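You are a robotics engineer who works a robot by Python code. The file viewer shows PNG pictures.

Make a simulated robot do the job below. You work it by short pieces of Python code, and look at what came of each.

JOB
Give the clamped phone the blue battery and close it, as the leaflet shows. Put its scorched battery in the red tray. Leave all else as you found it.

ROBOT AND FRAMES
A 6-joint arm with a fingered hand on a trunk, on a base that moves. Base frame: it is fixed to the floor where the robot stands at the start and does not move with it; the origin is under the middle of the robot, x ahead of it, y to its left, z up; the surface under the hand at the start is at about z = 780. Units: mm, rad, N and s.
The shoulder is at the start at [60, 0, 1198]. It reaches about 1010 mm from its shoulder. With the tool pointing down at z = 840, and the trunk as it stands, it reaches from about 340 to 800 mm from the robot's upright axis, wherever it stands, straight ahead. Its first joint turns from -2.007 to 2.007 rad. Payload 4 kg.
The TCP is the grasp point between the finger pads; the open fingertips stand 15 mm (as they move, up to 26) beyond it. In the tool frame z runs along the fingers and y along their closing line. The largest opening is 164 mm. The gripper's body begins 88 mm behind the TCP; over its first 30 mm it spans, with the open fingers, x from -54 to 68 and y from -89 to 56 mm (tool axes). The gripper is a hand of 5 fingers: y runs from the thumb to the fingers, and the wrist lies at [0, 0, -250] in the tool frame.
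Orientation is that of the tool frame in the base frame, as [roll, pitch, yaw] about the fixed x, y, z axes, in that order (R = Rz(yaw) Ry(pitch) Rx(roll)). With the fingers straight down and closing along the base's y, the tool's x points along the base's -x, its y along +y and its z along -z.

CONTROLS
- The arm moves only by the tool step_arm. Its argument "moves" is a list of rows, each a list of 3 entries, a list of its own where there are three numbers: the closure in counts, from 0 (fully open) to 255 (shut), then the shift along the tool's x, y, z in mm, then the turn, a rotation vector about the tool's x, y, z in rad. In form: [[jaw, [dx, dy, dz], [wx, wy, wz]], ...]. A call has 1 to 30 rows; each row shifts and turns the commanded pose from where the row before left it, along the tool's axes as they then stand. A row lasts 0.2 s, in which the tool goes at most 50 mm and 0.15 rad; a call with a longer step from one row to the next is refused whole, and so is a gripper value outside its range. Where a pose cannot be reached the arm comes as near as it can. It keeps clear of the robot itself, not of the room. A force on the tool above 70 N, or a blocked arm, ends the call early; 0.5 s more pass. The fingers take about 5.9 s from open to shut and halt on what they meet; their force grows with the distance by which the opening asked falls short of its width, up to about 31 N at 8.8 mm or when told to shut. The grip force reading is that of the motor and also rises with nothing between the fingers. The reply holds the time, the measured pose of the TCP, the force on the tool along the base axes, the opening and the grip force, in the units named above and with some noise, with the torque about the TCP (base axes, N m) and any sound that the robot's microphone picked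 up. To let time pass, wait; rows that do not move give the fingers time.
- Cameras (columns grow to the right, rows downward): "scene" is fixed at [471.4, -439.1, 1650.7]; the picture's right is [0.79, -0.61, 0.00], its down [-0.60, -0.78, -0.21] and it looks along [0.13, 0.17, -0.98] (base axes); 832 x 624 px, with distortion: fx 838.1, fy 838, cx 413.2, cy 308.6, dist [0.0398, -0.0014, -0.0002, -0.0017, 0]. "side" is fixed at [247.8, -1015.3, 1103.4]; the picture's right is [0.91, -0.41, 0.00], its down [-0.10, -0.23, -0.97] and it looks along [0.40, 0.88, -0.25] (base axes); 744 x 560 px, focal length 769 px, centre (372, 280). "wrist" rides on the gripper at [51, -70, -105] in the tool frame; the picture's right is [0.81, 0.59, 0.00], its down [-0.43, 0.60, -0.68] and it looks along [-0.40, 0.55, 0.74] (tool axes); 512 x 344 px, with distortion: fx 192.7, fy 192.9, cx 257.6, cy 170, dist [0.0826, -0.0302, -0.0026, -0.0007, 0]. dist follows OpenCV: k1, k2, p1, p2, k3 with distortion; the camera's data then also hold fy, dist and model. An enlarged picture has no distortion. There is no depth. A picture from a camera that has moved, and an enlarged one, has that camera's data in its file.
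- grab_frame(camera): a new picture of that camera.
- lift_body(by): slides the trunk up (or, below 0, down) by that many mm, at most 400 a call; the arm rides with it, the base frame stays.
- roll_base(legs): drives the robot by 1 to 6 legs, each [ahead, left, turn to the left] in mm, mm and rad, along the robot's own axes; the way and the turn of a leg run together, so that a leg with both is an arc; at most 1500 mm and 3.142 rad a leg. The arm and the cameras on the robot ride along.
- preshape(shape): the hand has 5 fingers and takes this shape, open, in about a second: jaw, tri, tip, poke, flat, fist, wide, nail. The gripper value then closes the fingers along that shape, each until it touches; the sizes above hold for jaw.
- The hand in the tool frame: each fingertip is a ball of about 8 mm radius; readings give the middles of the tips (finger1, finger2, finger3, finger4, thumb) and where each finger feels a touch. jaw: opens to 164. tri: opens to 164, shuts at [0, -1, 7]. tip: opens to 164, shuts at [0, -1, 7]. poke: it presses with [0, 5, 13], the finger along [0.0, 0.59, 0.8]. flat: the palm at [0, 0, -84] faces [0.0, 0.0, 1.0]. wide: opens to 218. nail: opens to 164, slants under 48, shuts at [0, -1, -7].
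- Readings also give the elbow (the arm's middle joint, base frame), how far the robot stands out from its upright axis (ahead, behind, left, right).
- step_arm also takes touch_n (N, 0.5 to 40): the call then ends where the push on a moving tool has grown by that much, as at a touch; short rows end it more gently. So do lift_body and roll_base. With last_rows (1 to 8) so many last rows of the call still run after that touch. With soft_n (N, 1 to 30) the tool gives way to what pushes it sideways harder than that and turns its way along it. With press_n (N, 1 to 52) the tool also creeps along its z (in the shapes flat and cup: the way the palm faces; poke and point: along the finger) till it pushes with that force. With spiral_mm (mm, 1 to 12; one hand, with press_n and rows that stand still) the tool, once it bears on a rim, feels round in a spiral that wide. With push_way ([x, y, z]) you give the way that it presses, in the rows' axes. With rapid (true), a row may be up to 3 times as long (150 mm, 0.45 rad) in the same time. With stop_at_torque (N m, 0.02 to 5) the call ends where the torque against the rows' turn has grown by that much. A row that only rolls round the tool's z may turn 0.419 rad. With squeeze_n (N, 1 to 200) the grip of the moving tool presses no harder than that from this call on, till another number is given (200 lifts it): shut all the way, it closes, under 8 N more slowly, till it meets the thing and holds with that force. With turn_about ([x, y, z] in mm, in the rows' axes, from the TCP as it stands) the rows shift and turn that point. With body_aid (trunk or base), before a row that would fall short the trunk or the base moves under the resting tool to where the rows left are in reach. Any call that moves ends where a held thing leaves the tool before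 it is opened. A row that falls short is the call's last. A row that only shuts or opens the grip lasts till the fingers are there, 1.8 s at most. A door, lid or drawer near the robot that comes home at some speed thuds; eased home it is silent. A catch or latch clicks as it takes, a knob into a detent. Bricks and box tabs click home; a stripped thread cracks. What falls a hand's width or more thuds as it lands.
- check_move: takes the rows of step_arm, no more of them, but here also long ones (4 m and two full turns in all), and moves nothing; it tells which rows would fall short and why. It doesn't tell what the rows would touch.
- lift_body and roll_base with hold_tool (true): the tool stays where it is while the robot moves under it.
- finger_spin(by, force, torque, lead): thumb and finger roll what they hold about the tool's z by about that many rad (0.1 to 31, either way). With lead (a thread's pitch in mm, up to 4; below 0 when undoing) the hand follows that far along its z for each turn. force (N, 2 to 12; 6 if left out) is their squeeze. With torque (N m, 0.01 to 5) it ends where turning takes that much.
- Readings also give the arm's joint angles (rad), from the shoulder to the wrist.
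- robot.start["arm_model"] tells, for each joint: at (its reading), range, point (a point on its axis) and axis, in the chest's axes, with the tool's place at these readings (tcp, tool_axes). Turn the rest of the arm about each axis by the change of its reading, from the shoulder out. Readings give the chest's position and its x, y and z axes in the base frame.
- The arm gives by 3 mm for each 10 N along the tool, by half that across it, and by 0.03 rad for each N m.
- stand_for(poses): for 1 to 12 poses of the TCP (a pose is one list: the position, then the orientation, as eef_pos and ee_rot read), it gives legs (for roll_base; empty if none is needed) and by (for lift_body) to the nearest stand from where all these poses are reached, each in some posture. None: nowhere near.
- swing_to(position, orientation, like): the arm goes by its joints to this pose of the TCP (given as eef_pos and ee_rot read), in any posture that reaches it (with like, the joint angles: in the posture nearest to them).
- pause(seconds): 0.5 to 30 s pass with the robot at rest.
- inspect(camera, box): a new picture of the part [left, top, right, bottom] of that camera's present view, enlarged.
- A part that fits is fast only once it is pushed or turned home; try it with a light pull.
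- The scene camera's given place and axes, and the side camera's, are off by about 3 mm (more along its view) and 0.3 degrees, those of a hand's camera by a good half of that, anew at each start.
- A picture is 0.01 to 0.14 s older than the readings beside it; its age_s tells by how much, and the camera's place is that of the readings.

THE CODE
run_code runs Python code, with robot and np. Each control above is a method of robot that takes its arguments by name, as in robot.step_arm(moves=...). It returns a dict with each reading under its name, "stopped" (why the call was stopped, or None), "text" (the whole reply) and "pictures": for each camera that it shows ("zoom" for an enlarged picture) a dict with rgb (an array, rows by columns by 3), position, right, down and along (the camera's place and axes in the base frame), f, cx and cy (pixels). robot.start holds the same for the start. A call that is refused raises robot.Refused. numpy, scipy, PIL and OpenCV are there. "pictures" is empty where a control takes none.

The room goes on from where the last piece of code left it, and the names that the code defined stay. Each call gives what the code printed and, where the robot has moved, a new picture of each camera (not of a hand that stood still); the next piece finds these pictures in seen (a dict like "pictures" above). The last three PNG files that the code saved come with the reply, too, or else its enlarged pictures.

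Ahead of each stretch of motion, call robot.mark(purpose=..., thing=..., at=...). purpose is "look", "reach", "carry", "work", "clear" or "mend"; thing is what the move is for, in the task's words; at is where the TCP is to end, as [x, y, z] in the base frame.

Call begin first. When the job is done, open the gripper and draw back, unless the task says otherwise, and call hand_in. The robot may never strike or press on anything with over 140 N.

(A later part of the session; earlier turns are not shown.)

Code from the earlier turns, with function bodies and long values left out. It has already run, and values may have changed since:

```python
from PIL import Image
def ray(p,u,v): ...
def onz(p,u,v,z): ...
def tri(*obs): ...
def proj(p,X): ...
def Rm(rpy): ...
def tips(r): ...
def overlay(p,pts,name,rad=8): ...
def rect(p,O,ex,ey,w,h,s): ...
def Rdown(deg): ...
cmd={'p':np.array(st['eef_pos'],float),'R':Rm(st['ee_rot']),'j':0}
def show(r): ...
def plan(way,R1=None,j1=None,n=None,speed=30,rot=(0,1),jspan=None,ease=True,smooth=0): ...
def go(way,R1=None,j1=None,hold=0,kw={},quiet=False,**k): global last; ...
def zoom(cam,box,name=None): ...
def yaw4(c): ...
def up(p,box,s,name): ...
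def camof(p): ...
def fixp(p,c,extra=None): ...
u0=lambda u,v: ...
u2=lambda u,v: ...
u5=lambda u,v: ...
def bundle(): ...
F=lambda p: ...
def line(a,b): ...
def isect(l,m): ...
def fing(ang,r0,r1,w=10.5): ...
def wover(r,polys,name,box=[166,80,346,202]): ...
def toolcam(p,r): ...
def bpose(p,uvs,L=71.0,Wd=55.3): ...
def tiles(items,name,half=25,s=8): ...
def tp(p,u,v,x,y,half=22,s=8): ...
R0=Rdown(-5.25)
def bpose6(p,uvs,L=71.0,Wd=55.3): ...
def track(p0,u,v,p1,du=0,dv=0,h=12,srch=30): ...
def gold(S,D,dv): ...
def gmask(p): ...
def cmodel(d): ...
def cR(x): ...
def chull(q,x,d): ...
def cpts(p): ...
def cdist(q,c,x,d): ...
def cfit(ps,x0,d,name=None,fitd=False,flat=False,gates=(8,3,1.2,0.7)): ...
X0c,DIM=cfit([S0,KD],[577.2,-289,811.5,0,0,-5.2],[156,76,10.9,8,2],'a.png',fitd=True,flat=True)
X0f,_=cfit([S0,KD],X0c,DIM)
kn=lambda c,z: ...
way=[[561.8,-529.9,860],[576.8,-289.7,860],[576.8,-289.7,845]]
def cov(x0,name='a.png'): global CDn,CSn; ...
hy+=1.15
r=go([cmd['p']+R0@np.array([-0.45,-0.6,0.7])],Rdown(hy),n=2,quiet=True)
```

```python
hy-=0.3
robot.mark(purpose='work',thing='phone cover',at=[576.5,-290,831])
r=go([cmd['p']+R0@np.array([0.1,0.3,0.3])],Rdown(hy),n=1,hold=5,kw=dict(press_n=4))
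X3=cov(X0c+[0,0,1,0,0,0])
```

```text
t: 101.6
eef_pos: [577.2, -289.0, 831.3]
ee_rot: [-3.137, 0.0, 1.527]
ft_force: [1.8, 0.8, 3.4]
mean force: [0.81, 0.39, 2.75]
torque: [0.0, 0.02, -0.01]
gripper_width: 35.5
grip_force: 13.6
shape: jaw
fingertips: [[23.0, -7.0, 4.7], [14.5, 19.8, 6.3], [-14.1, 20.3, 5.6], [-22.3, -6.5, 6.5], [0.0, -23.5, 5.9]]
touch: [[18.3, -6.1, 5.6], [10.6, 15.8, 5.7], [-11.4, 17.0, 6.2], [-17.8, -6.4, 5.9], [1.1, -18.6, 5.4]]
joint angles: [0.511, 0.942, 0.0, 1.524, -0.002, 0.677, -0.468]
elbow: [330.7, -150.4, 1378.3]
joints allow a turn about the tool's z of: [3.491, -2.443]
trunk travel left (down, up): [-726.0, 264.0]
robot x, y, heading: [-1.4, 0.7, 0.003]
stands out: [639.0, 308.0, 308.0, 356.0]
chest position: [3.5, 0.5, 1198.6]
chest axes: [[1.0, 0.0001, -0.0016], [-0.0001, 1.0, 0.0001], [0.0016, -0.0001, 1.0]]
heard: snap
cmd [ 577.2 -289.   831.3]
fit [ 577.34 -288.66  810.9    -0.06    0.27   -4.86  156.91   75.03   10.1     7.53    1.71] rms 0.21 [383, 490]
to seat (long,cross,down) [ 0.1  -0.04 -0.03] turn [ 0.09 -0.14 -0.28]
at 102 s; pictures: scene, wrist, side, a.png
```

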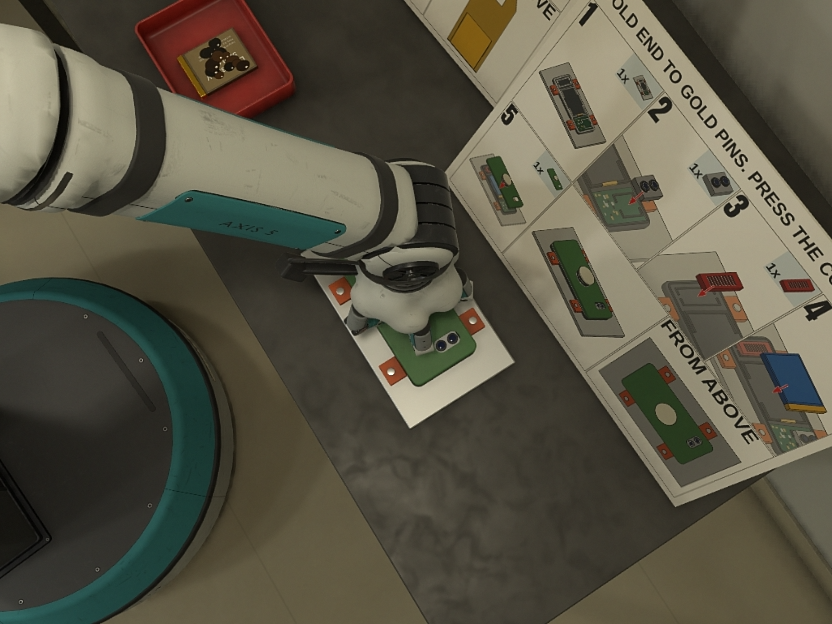

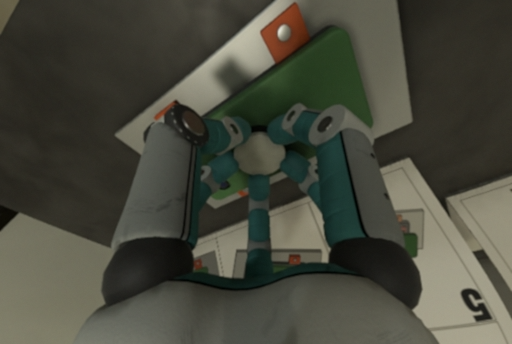

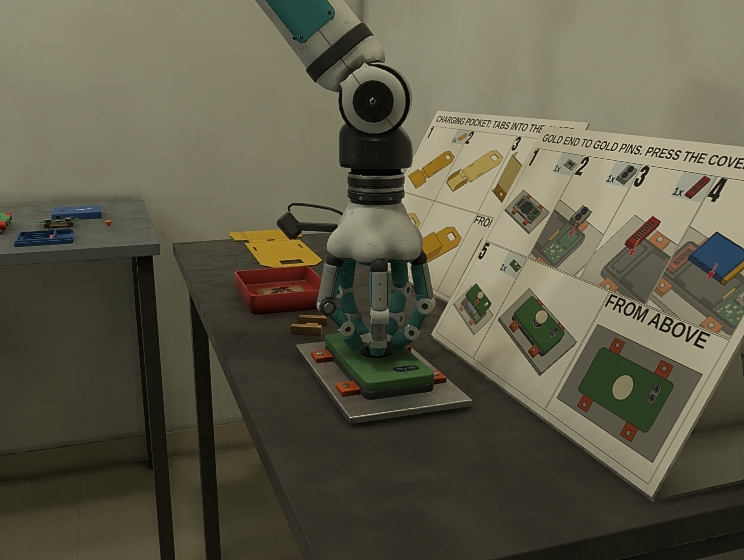

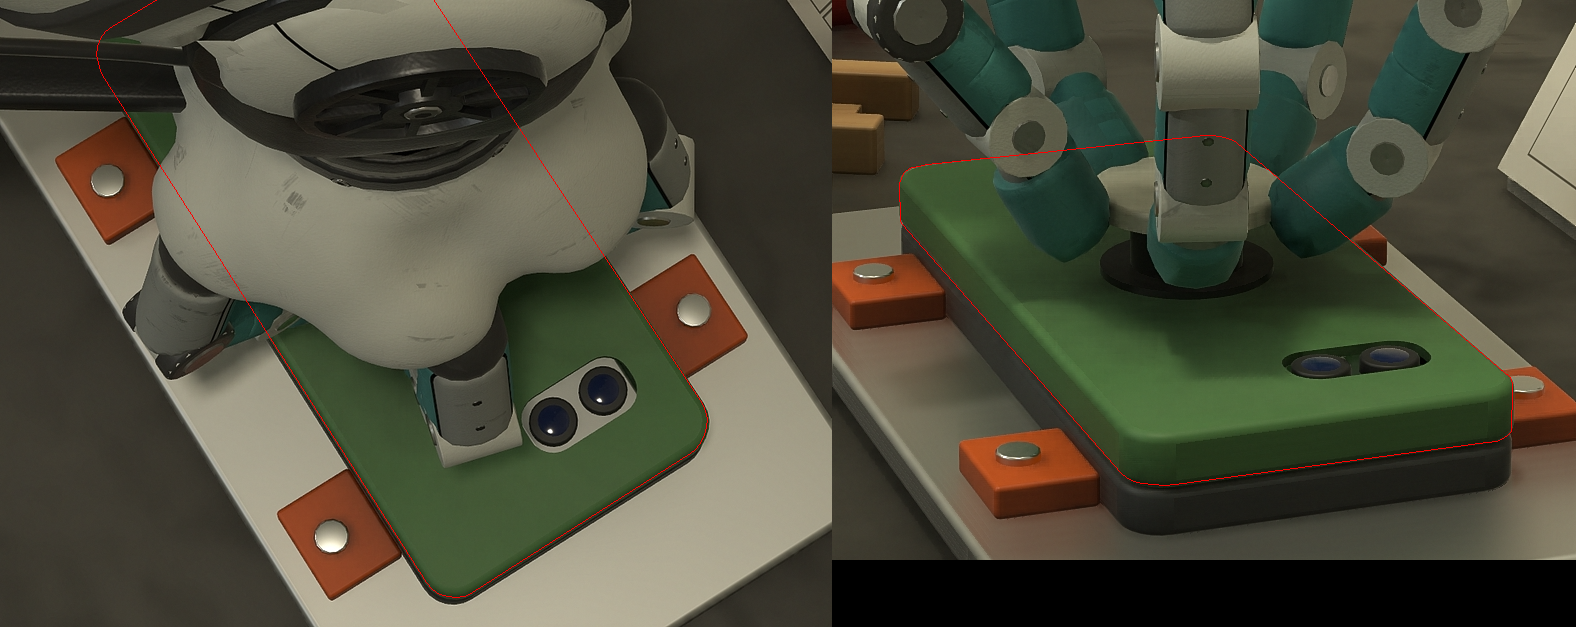

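```python
r=go([cmd['p']],n=1,hold=4,kw=dict(press_n=9),quiet=True);print(r['eef_pos'],r['ft_force'],r.get('heard'))
def fz(r): return (r.get('mean force') or r['ft_force'])[2]
step=2.6
for i in range(4):
    r=go([cmd['p']+[0,0,step]],n=2 if i==0 else 1,hold=3,ease=False,quiet=True)
    print(step,r['eef_pos'],r.get('mean force'),r.get('heard'),r['stopped'])
    if fz(r)<-1.4 or r.get('heard'): break
    step=float(np.clip((fz(r)+2.0)*0.33,0.4,1.2))
X3=cov(X0c)
```

```text
[575.8, -289.4, 831.4] [0.0, 1.3, 9.7] None
2.6 [575.9, -289.3, 831.9] [-0.45, -0.45, 3.16] None None
1.2 [576.6, -290.1, 832.2] [0.11, -0.86, 1.14] None None
1.0362 [576.6, -290.1, 832.4] [0.15, -0.91, -1.8] None None
fit [ 577.36 -288.66  810.9    -0.07    0.29   -4.87  156.91   75.03   10.1     7.53    1.71] rms 0.21 [385, 498]
to seat (long,cross,down) [ 0.09 -0.05 -0.03] turn [ 0.1  -0.15 -0.28]
at 106 s; pictures: scene, wrist, side, a.png
```

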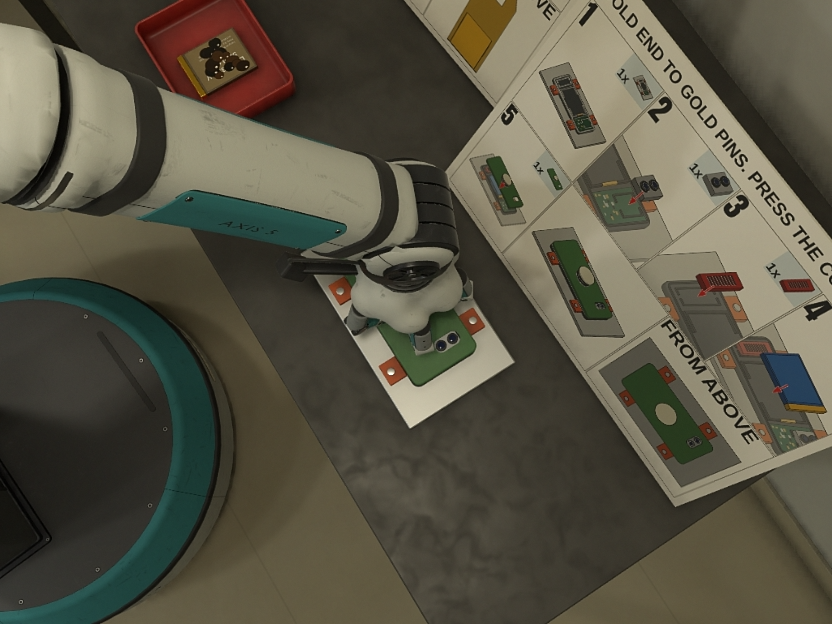

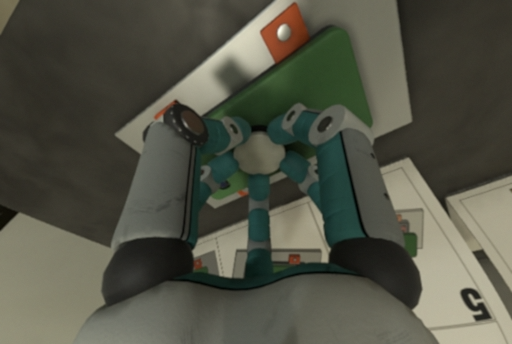

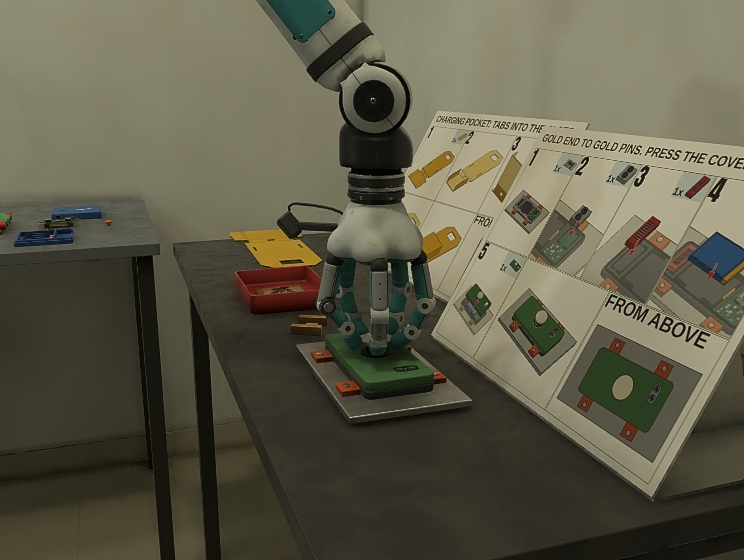

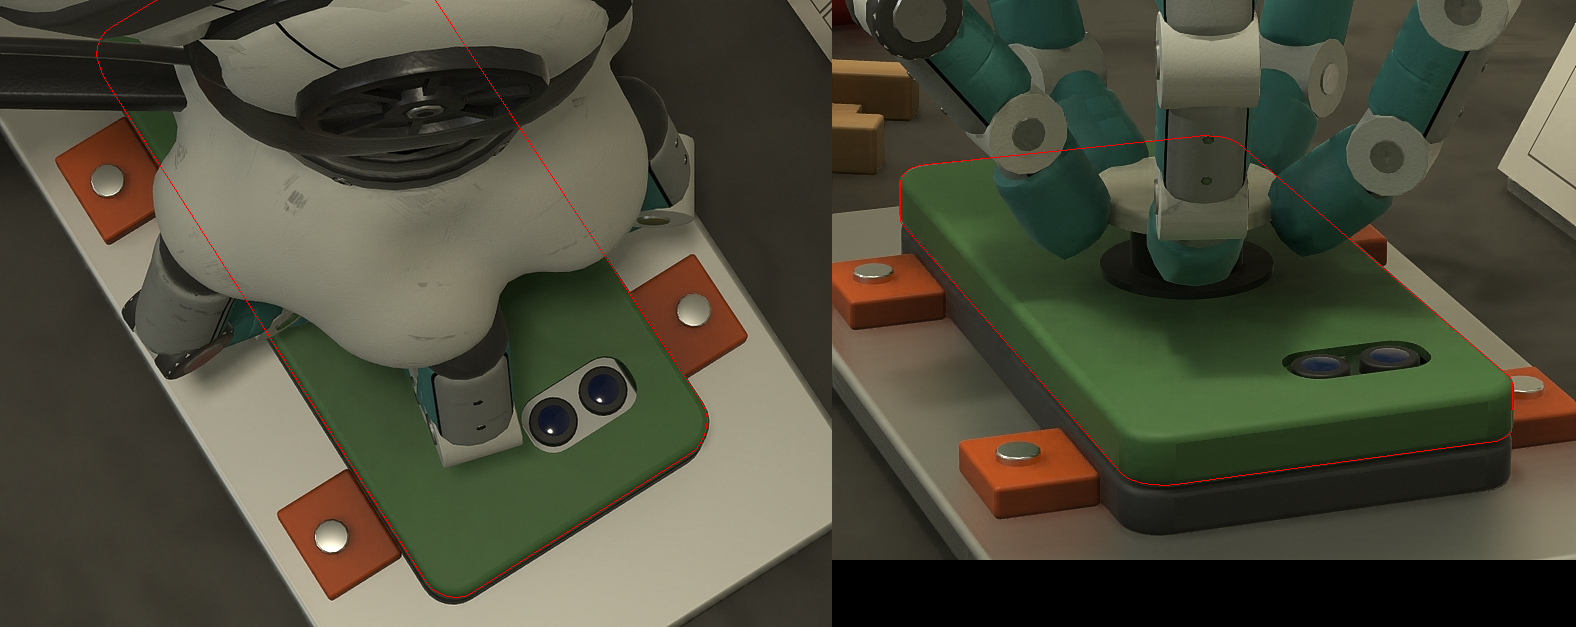

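```python
robot.mark(purpose='clear',thing='phone cover',at=[470,-200,975])
r=go([cmd['p']],j1=165,n=1,quiet=True);print(r['gripper_width'],r.get('touch'),r.get('heard'),r['fingertips'])
assert not r.get('touch') or all(t is None for t in r['touch'])
cmd['p']=np.array(r['eef_pos'],float)
r=go([cmd['p']+[0,0,75],[470,-200,975]],j1=0,n=19,smooth=35)
fS=zoom('scene',[290,190,530,430]);fD=zoom('side',[315,315,439,408])
x,_=cfit([fS,fD],X0c,DIM);print(x-X0f)
Image.fromarray(fS['rgb']).save('a.png');Image.fromarray(fD['rgb']).save('b.png')
z=zoom('side',[215,220,365,350],'c.png')
```

```text
57.5 None None [[33.8, -11.2, 6.0], [21.6, 30.5, 7.2], [-21.6, 30.0, 6.4], [-34.5, -11.6, 6.7], [0.5, -37.0, 7.1]]
t: 111.8
eef_pos: [469.6, -200.0, 974.3]
ee_rot: [-3.138, 0.0, 1.526]
ft_force: [-0.4, -0.6, -0.4]
torque: [0.0, 0.01, 0.02]
gripper_width: 164.4
grip_force: 0.0
shape: jaw
fingertips: [[86.5, -27.9, 6.5], [53.0, 73.1, 7.0], [-53.2, 72.4, 7.1], [-84.4, -27.6, 6.6], [0.2, -90.1, 7.0]]
joint angles: [0.456, 0.384, 0.0, 2.066, -0.002, 0.695, -0.412]
elbow: [208.9, -73.9, 1509.5]
joints allow a turn about the tool's z of: [3.316, -2.618]
trunk travel left (down, up): [-726.0, 264.0]
robot x, y, heading: [-1.4, 0.7, 0.003]
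stands out: [557.0, 308.0, 308.0, 308.0]
chest position: [0.7, -0.1, 1196.7]
chest axes: [[1.0, 0.0, -0.0011], [0.0, 1.0, -0.0001], [0.0011, 0.0001, 1.0]]
cmd [ 470. -200.  975.]
fit [ 577.31 -288.55  810.91   -0.      0.05   -4.87  156.91   75.03   10.1     7.53    1.71] rms 0.21 [452, 699]
[-0.01  0.01 -0.02 -0.03 -0.08  0.28]
at 112 s; pictures: scene, wrist, side, a.png, b.png, c.png
```

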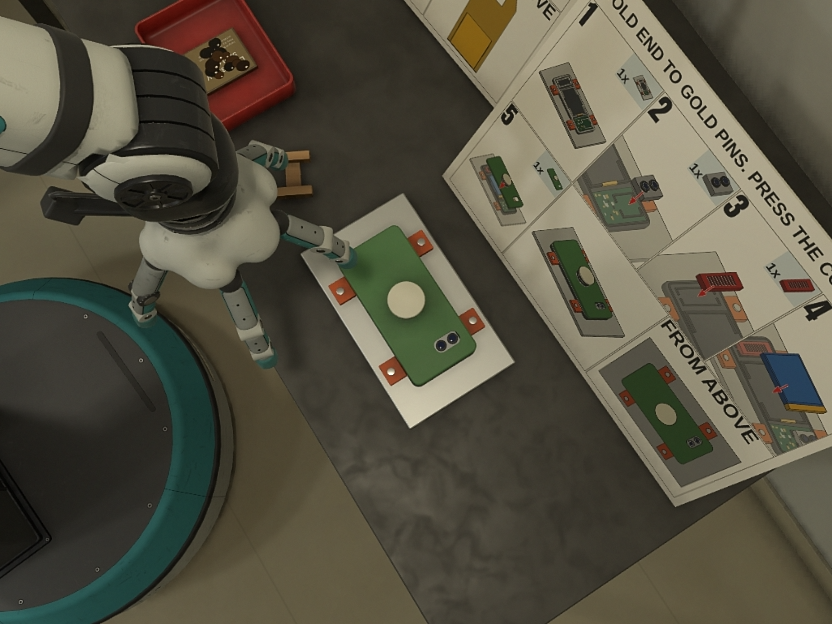

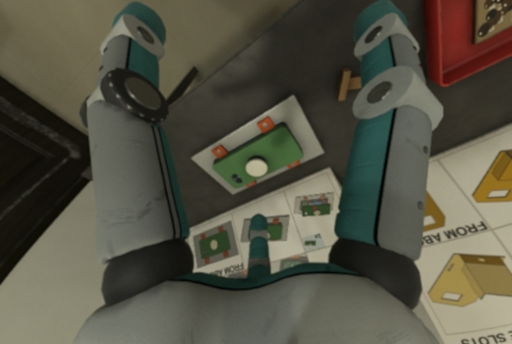

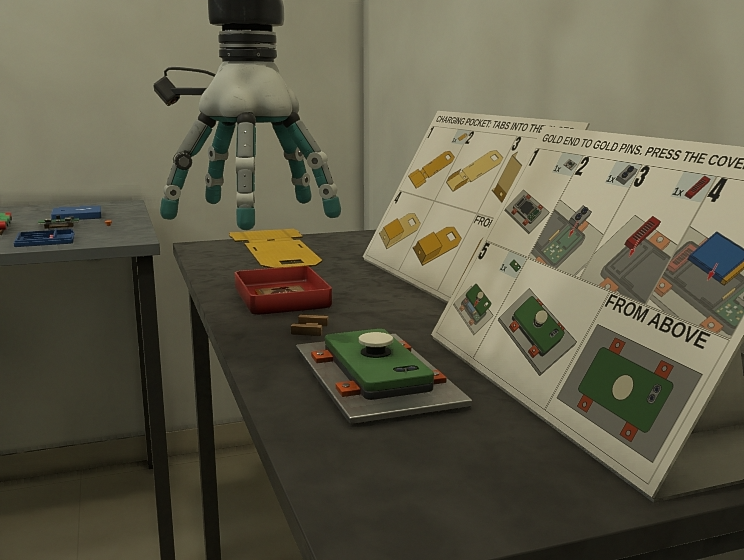

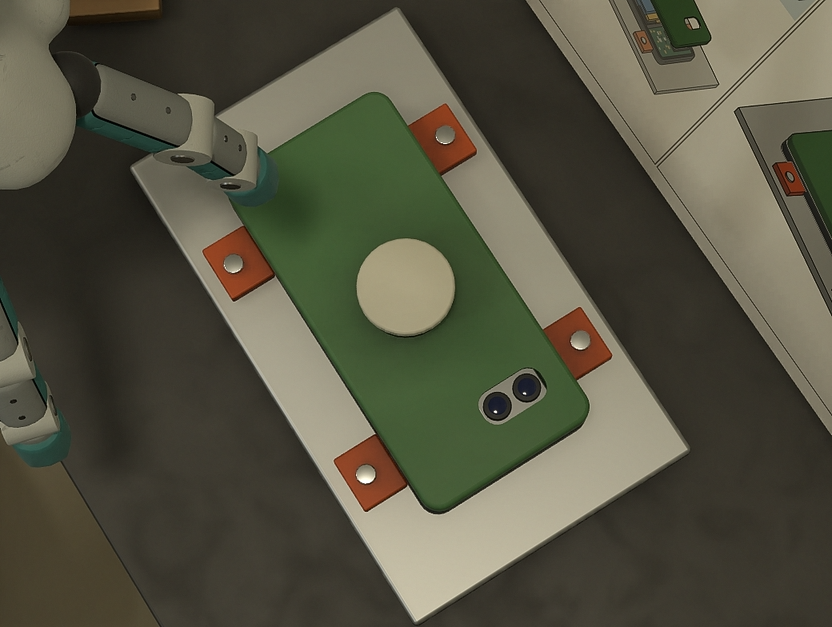

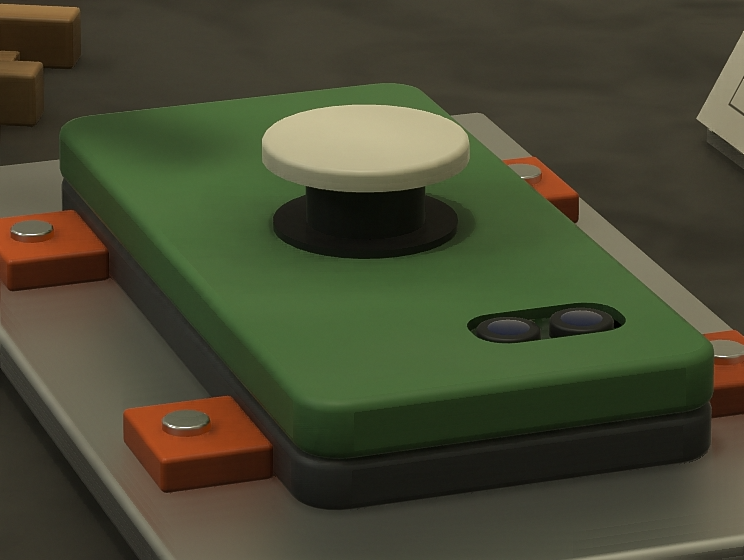

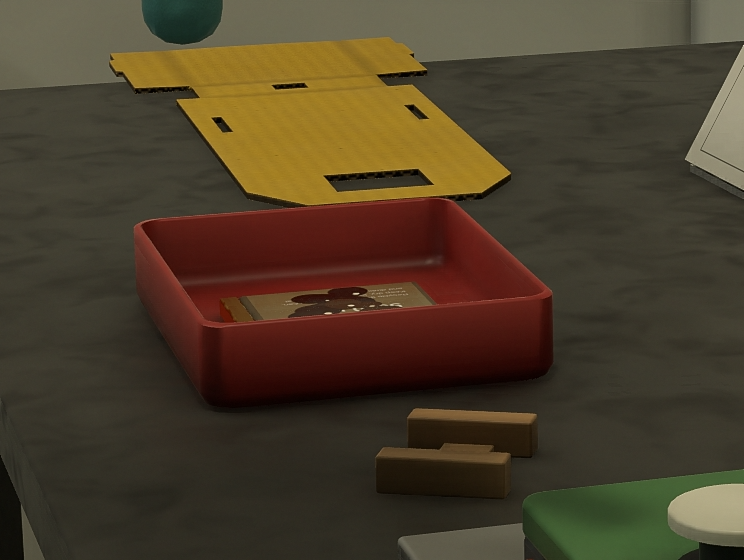

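Request:
hand_in()

```text
Handed in.
```

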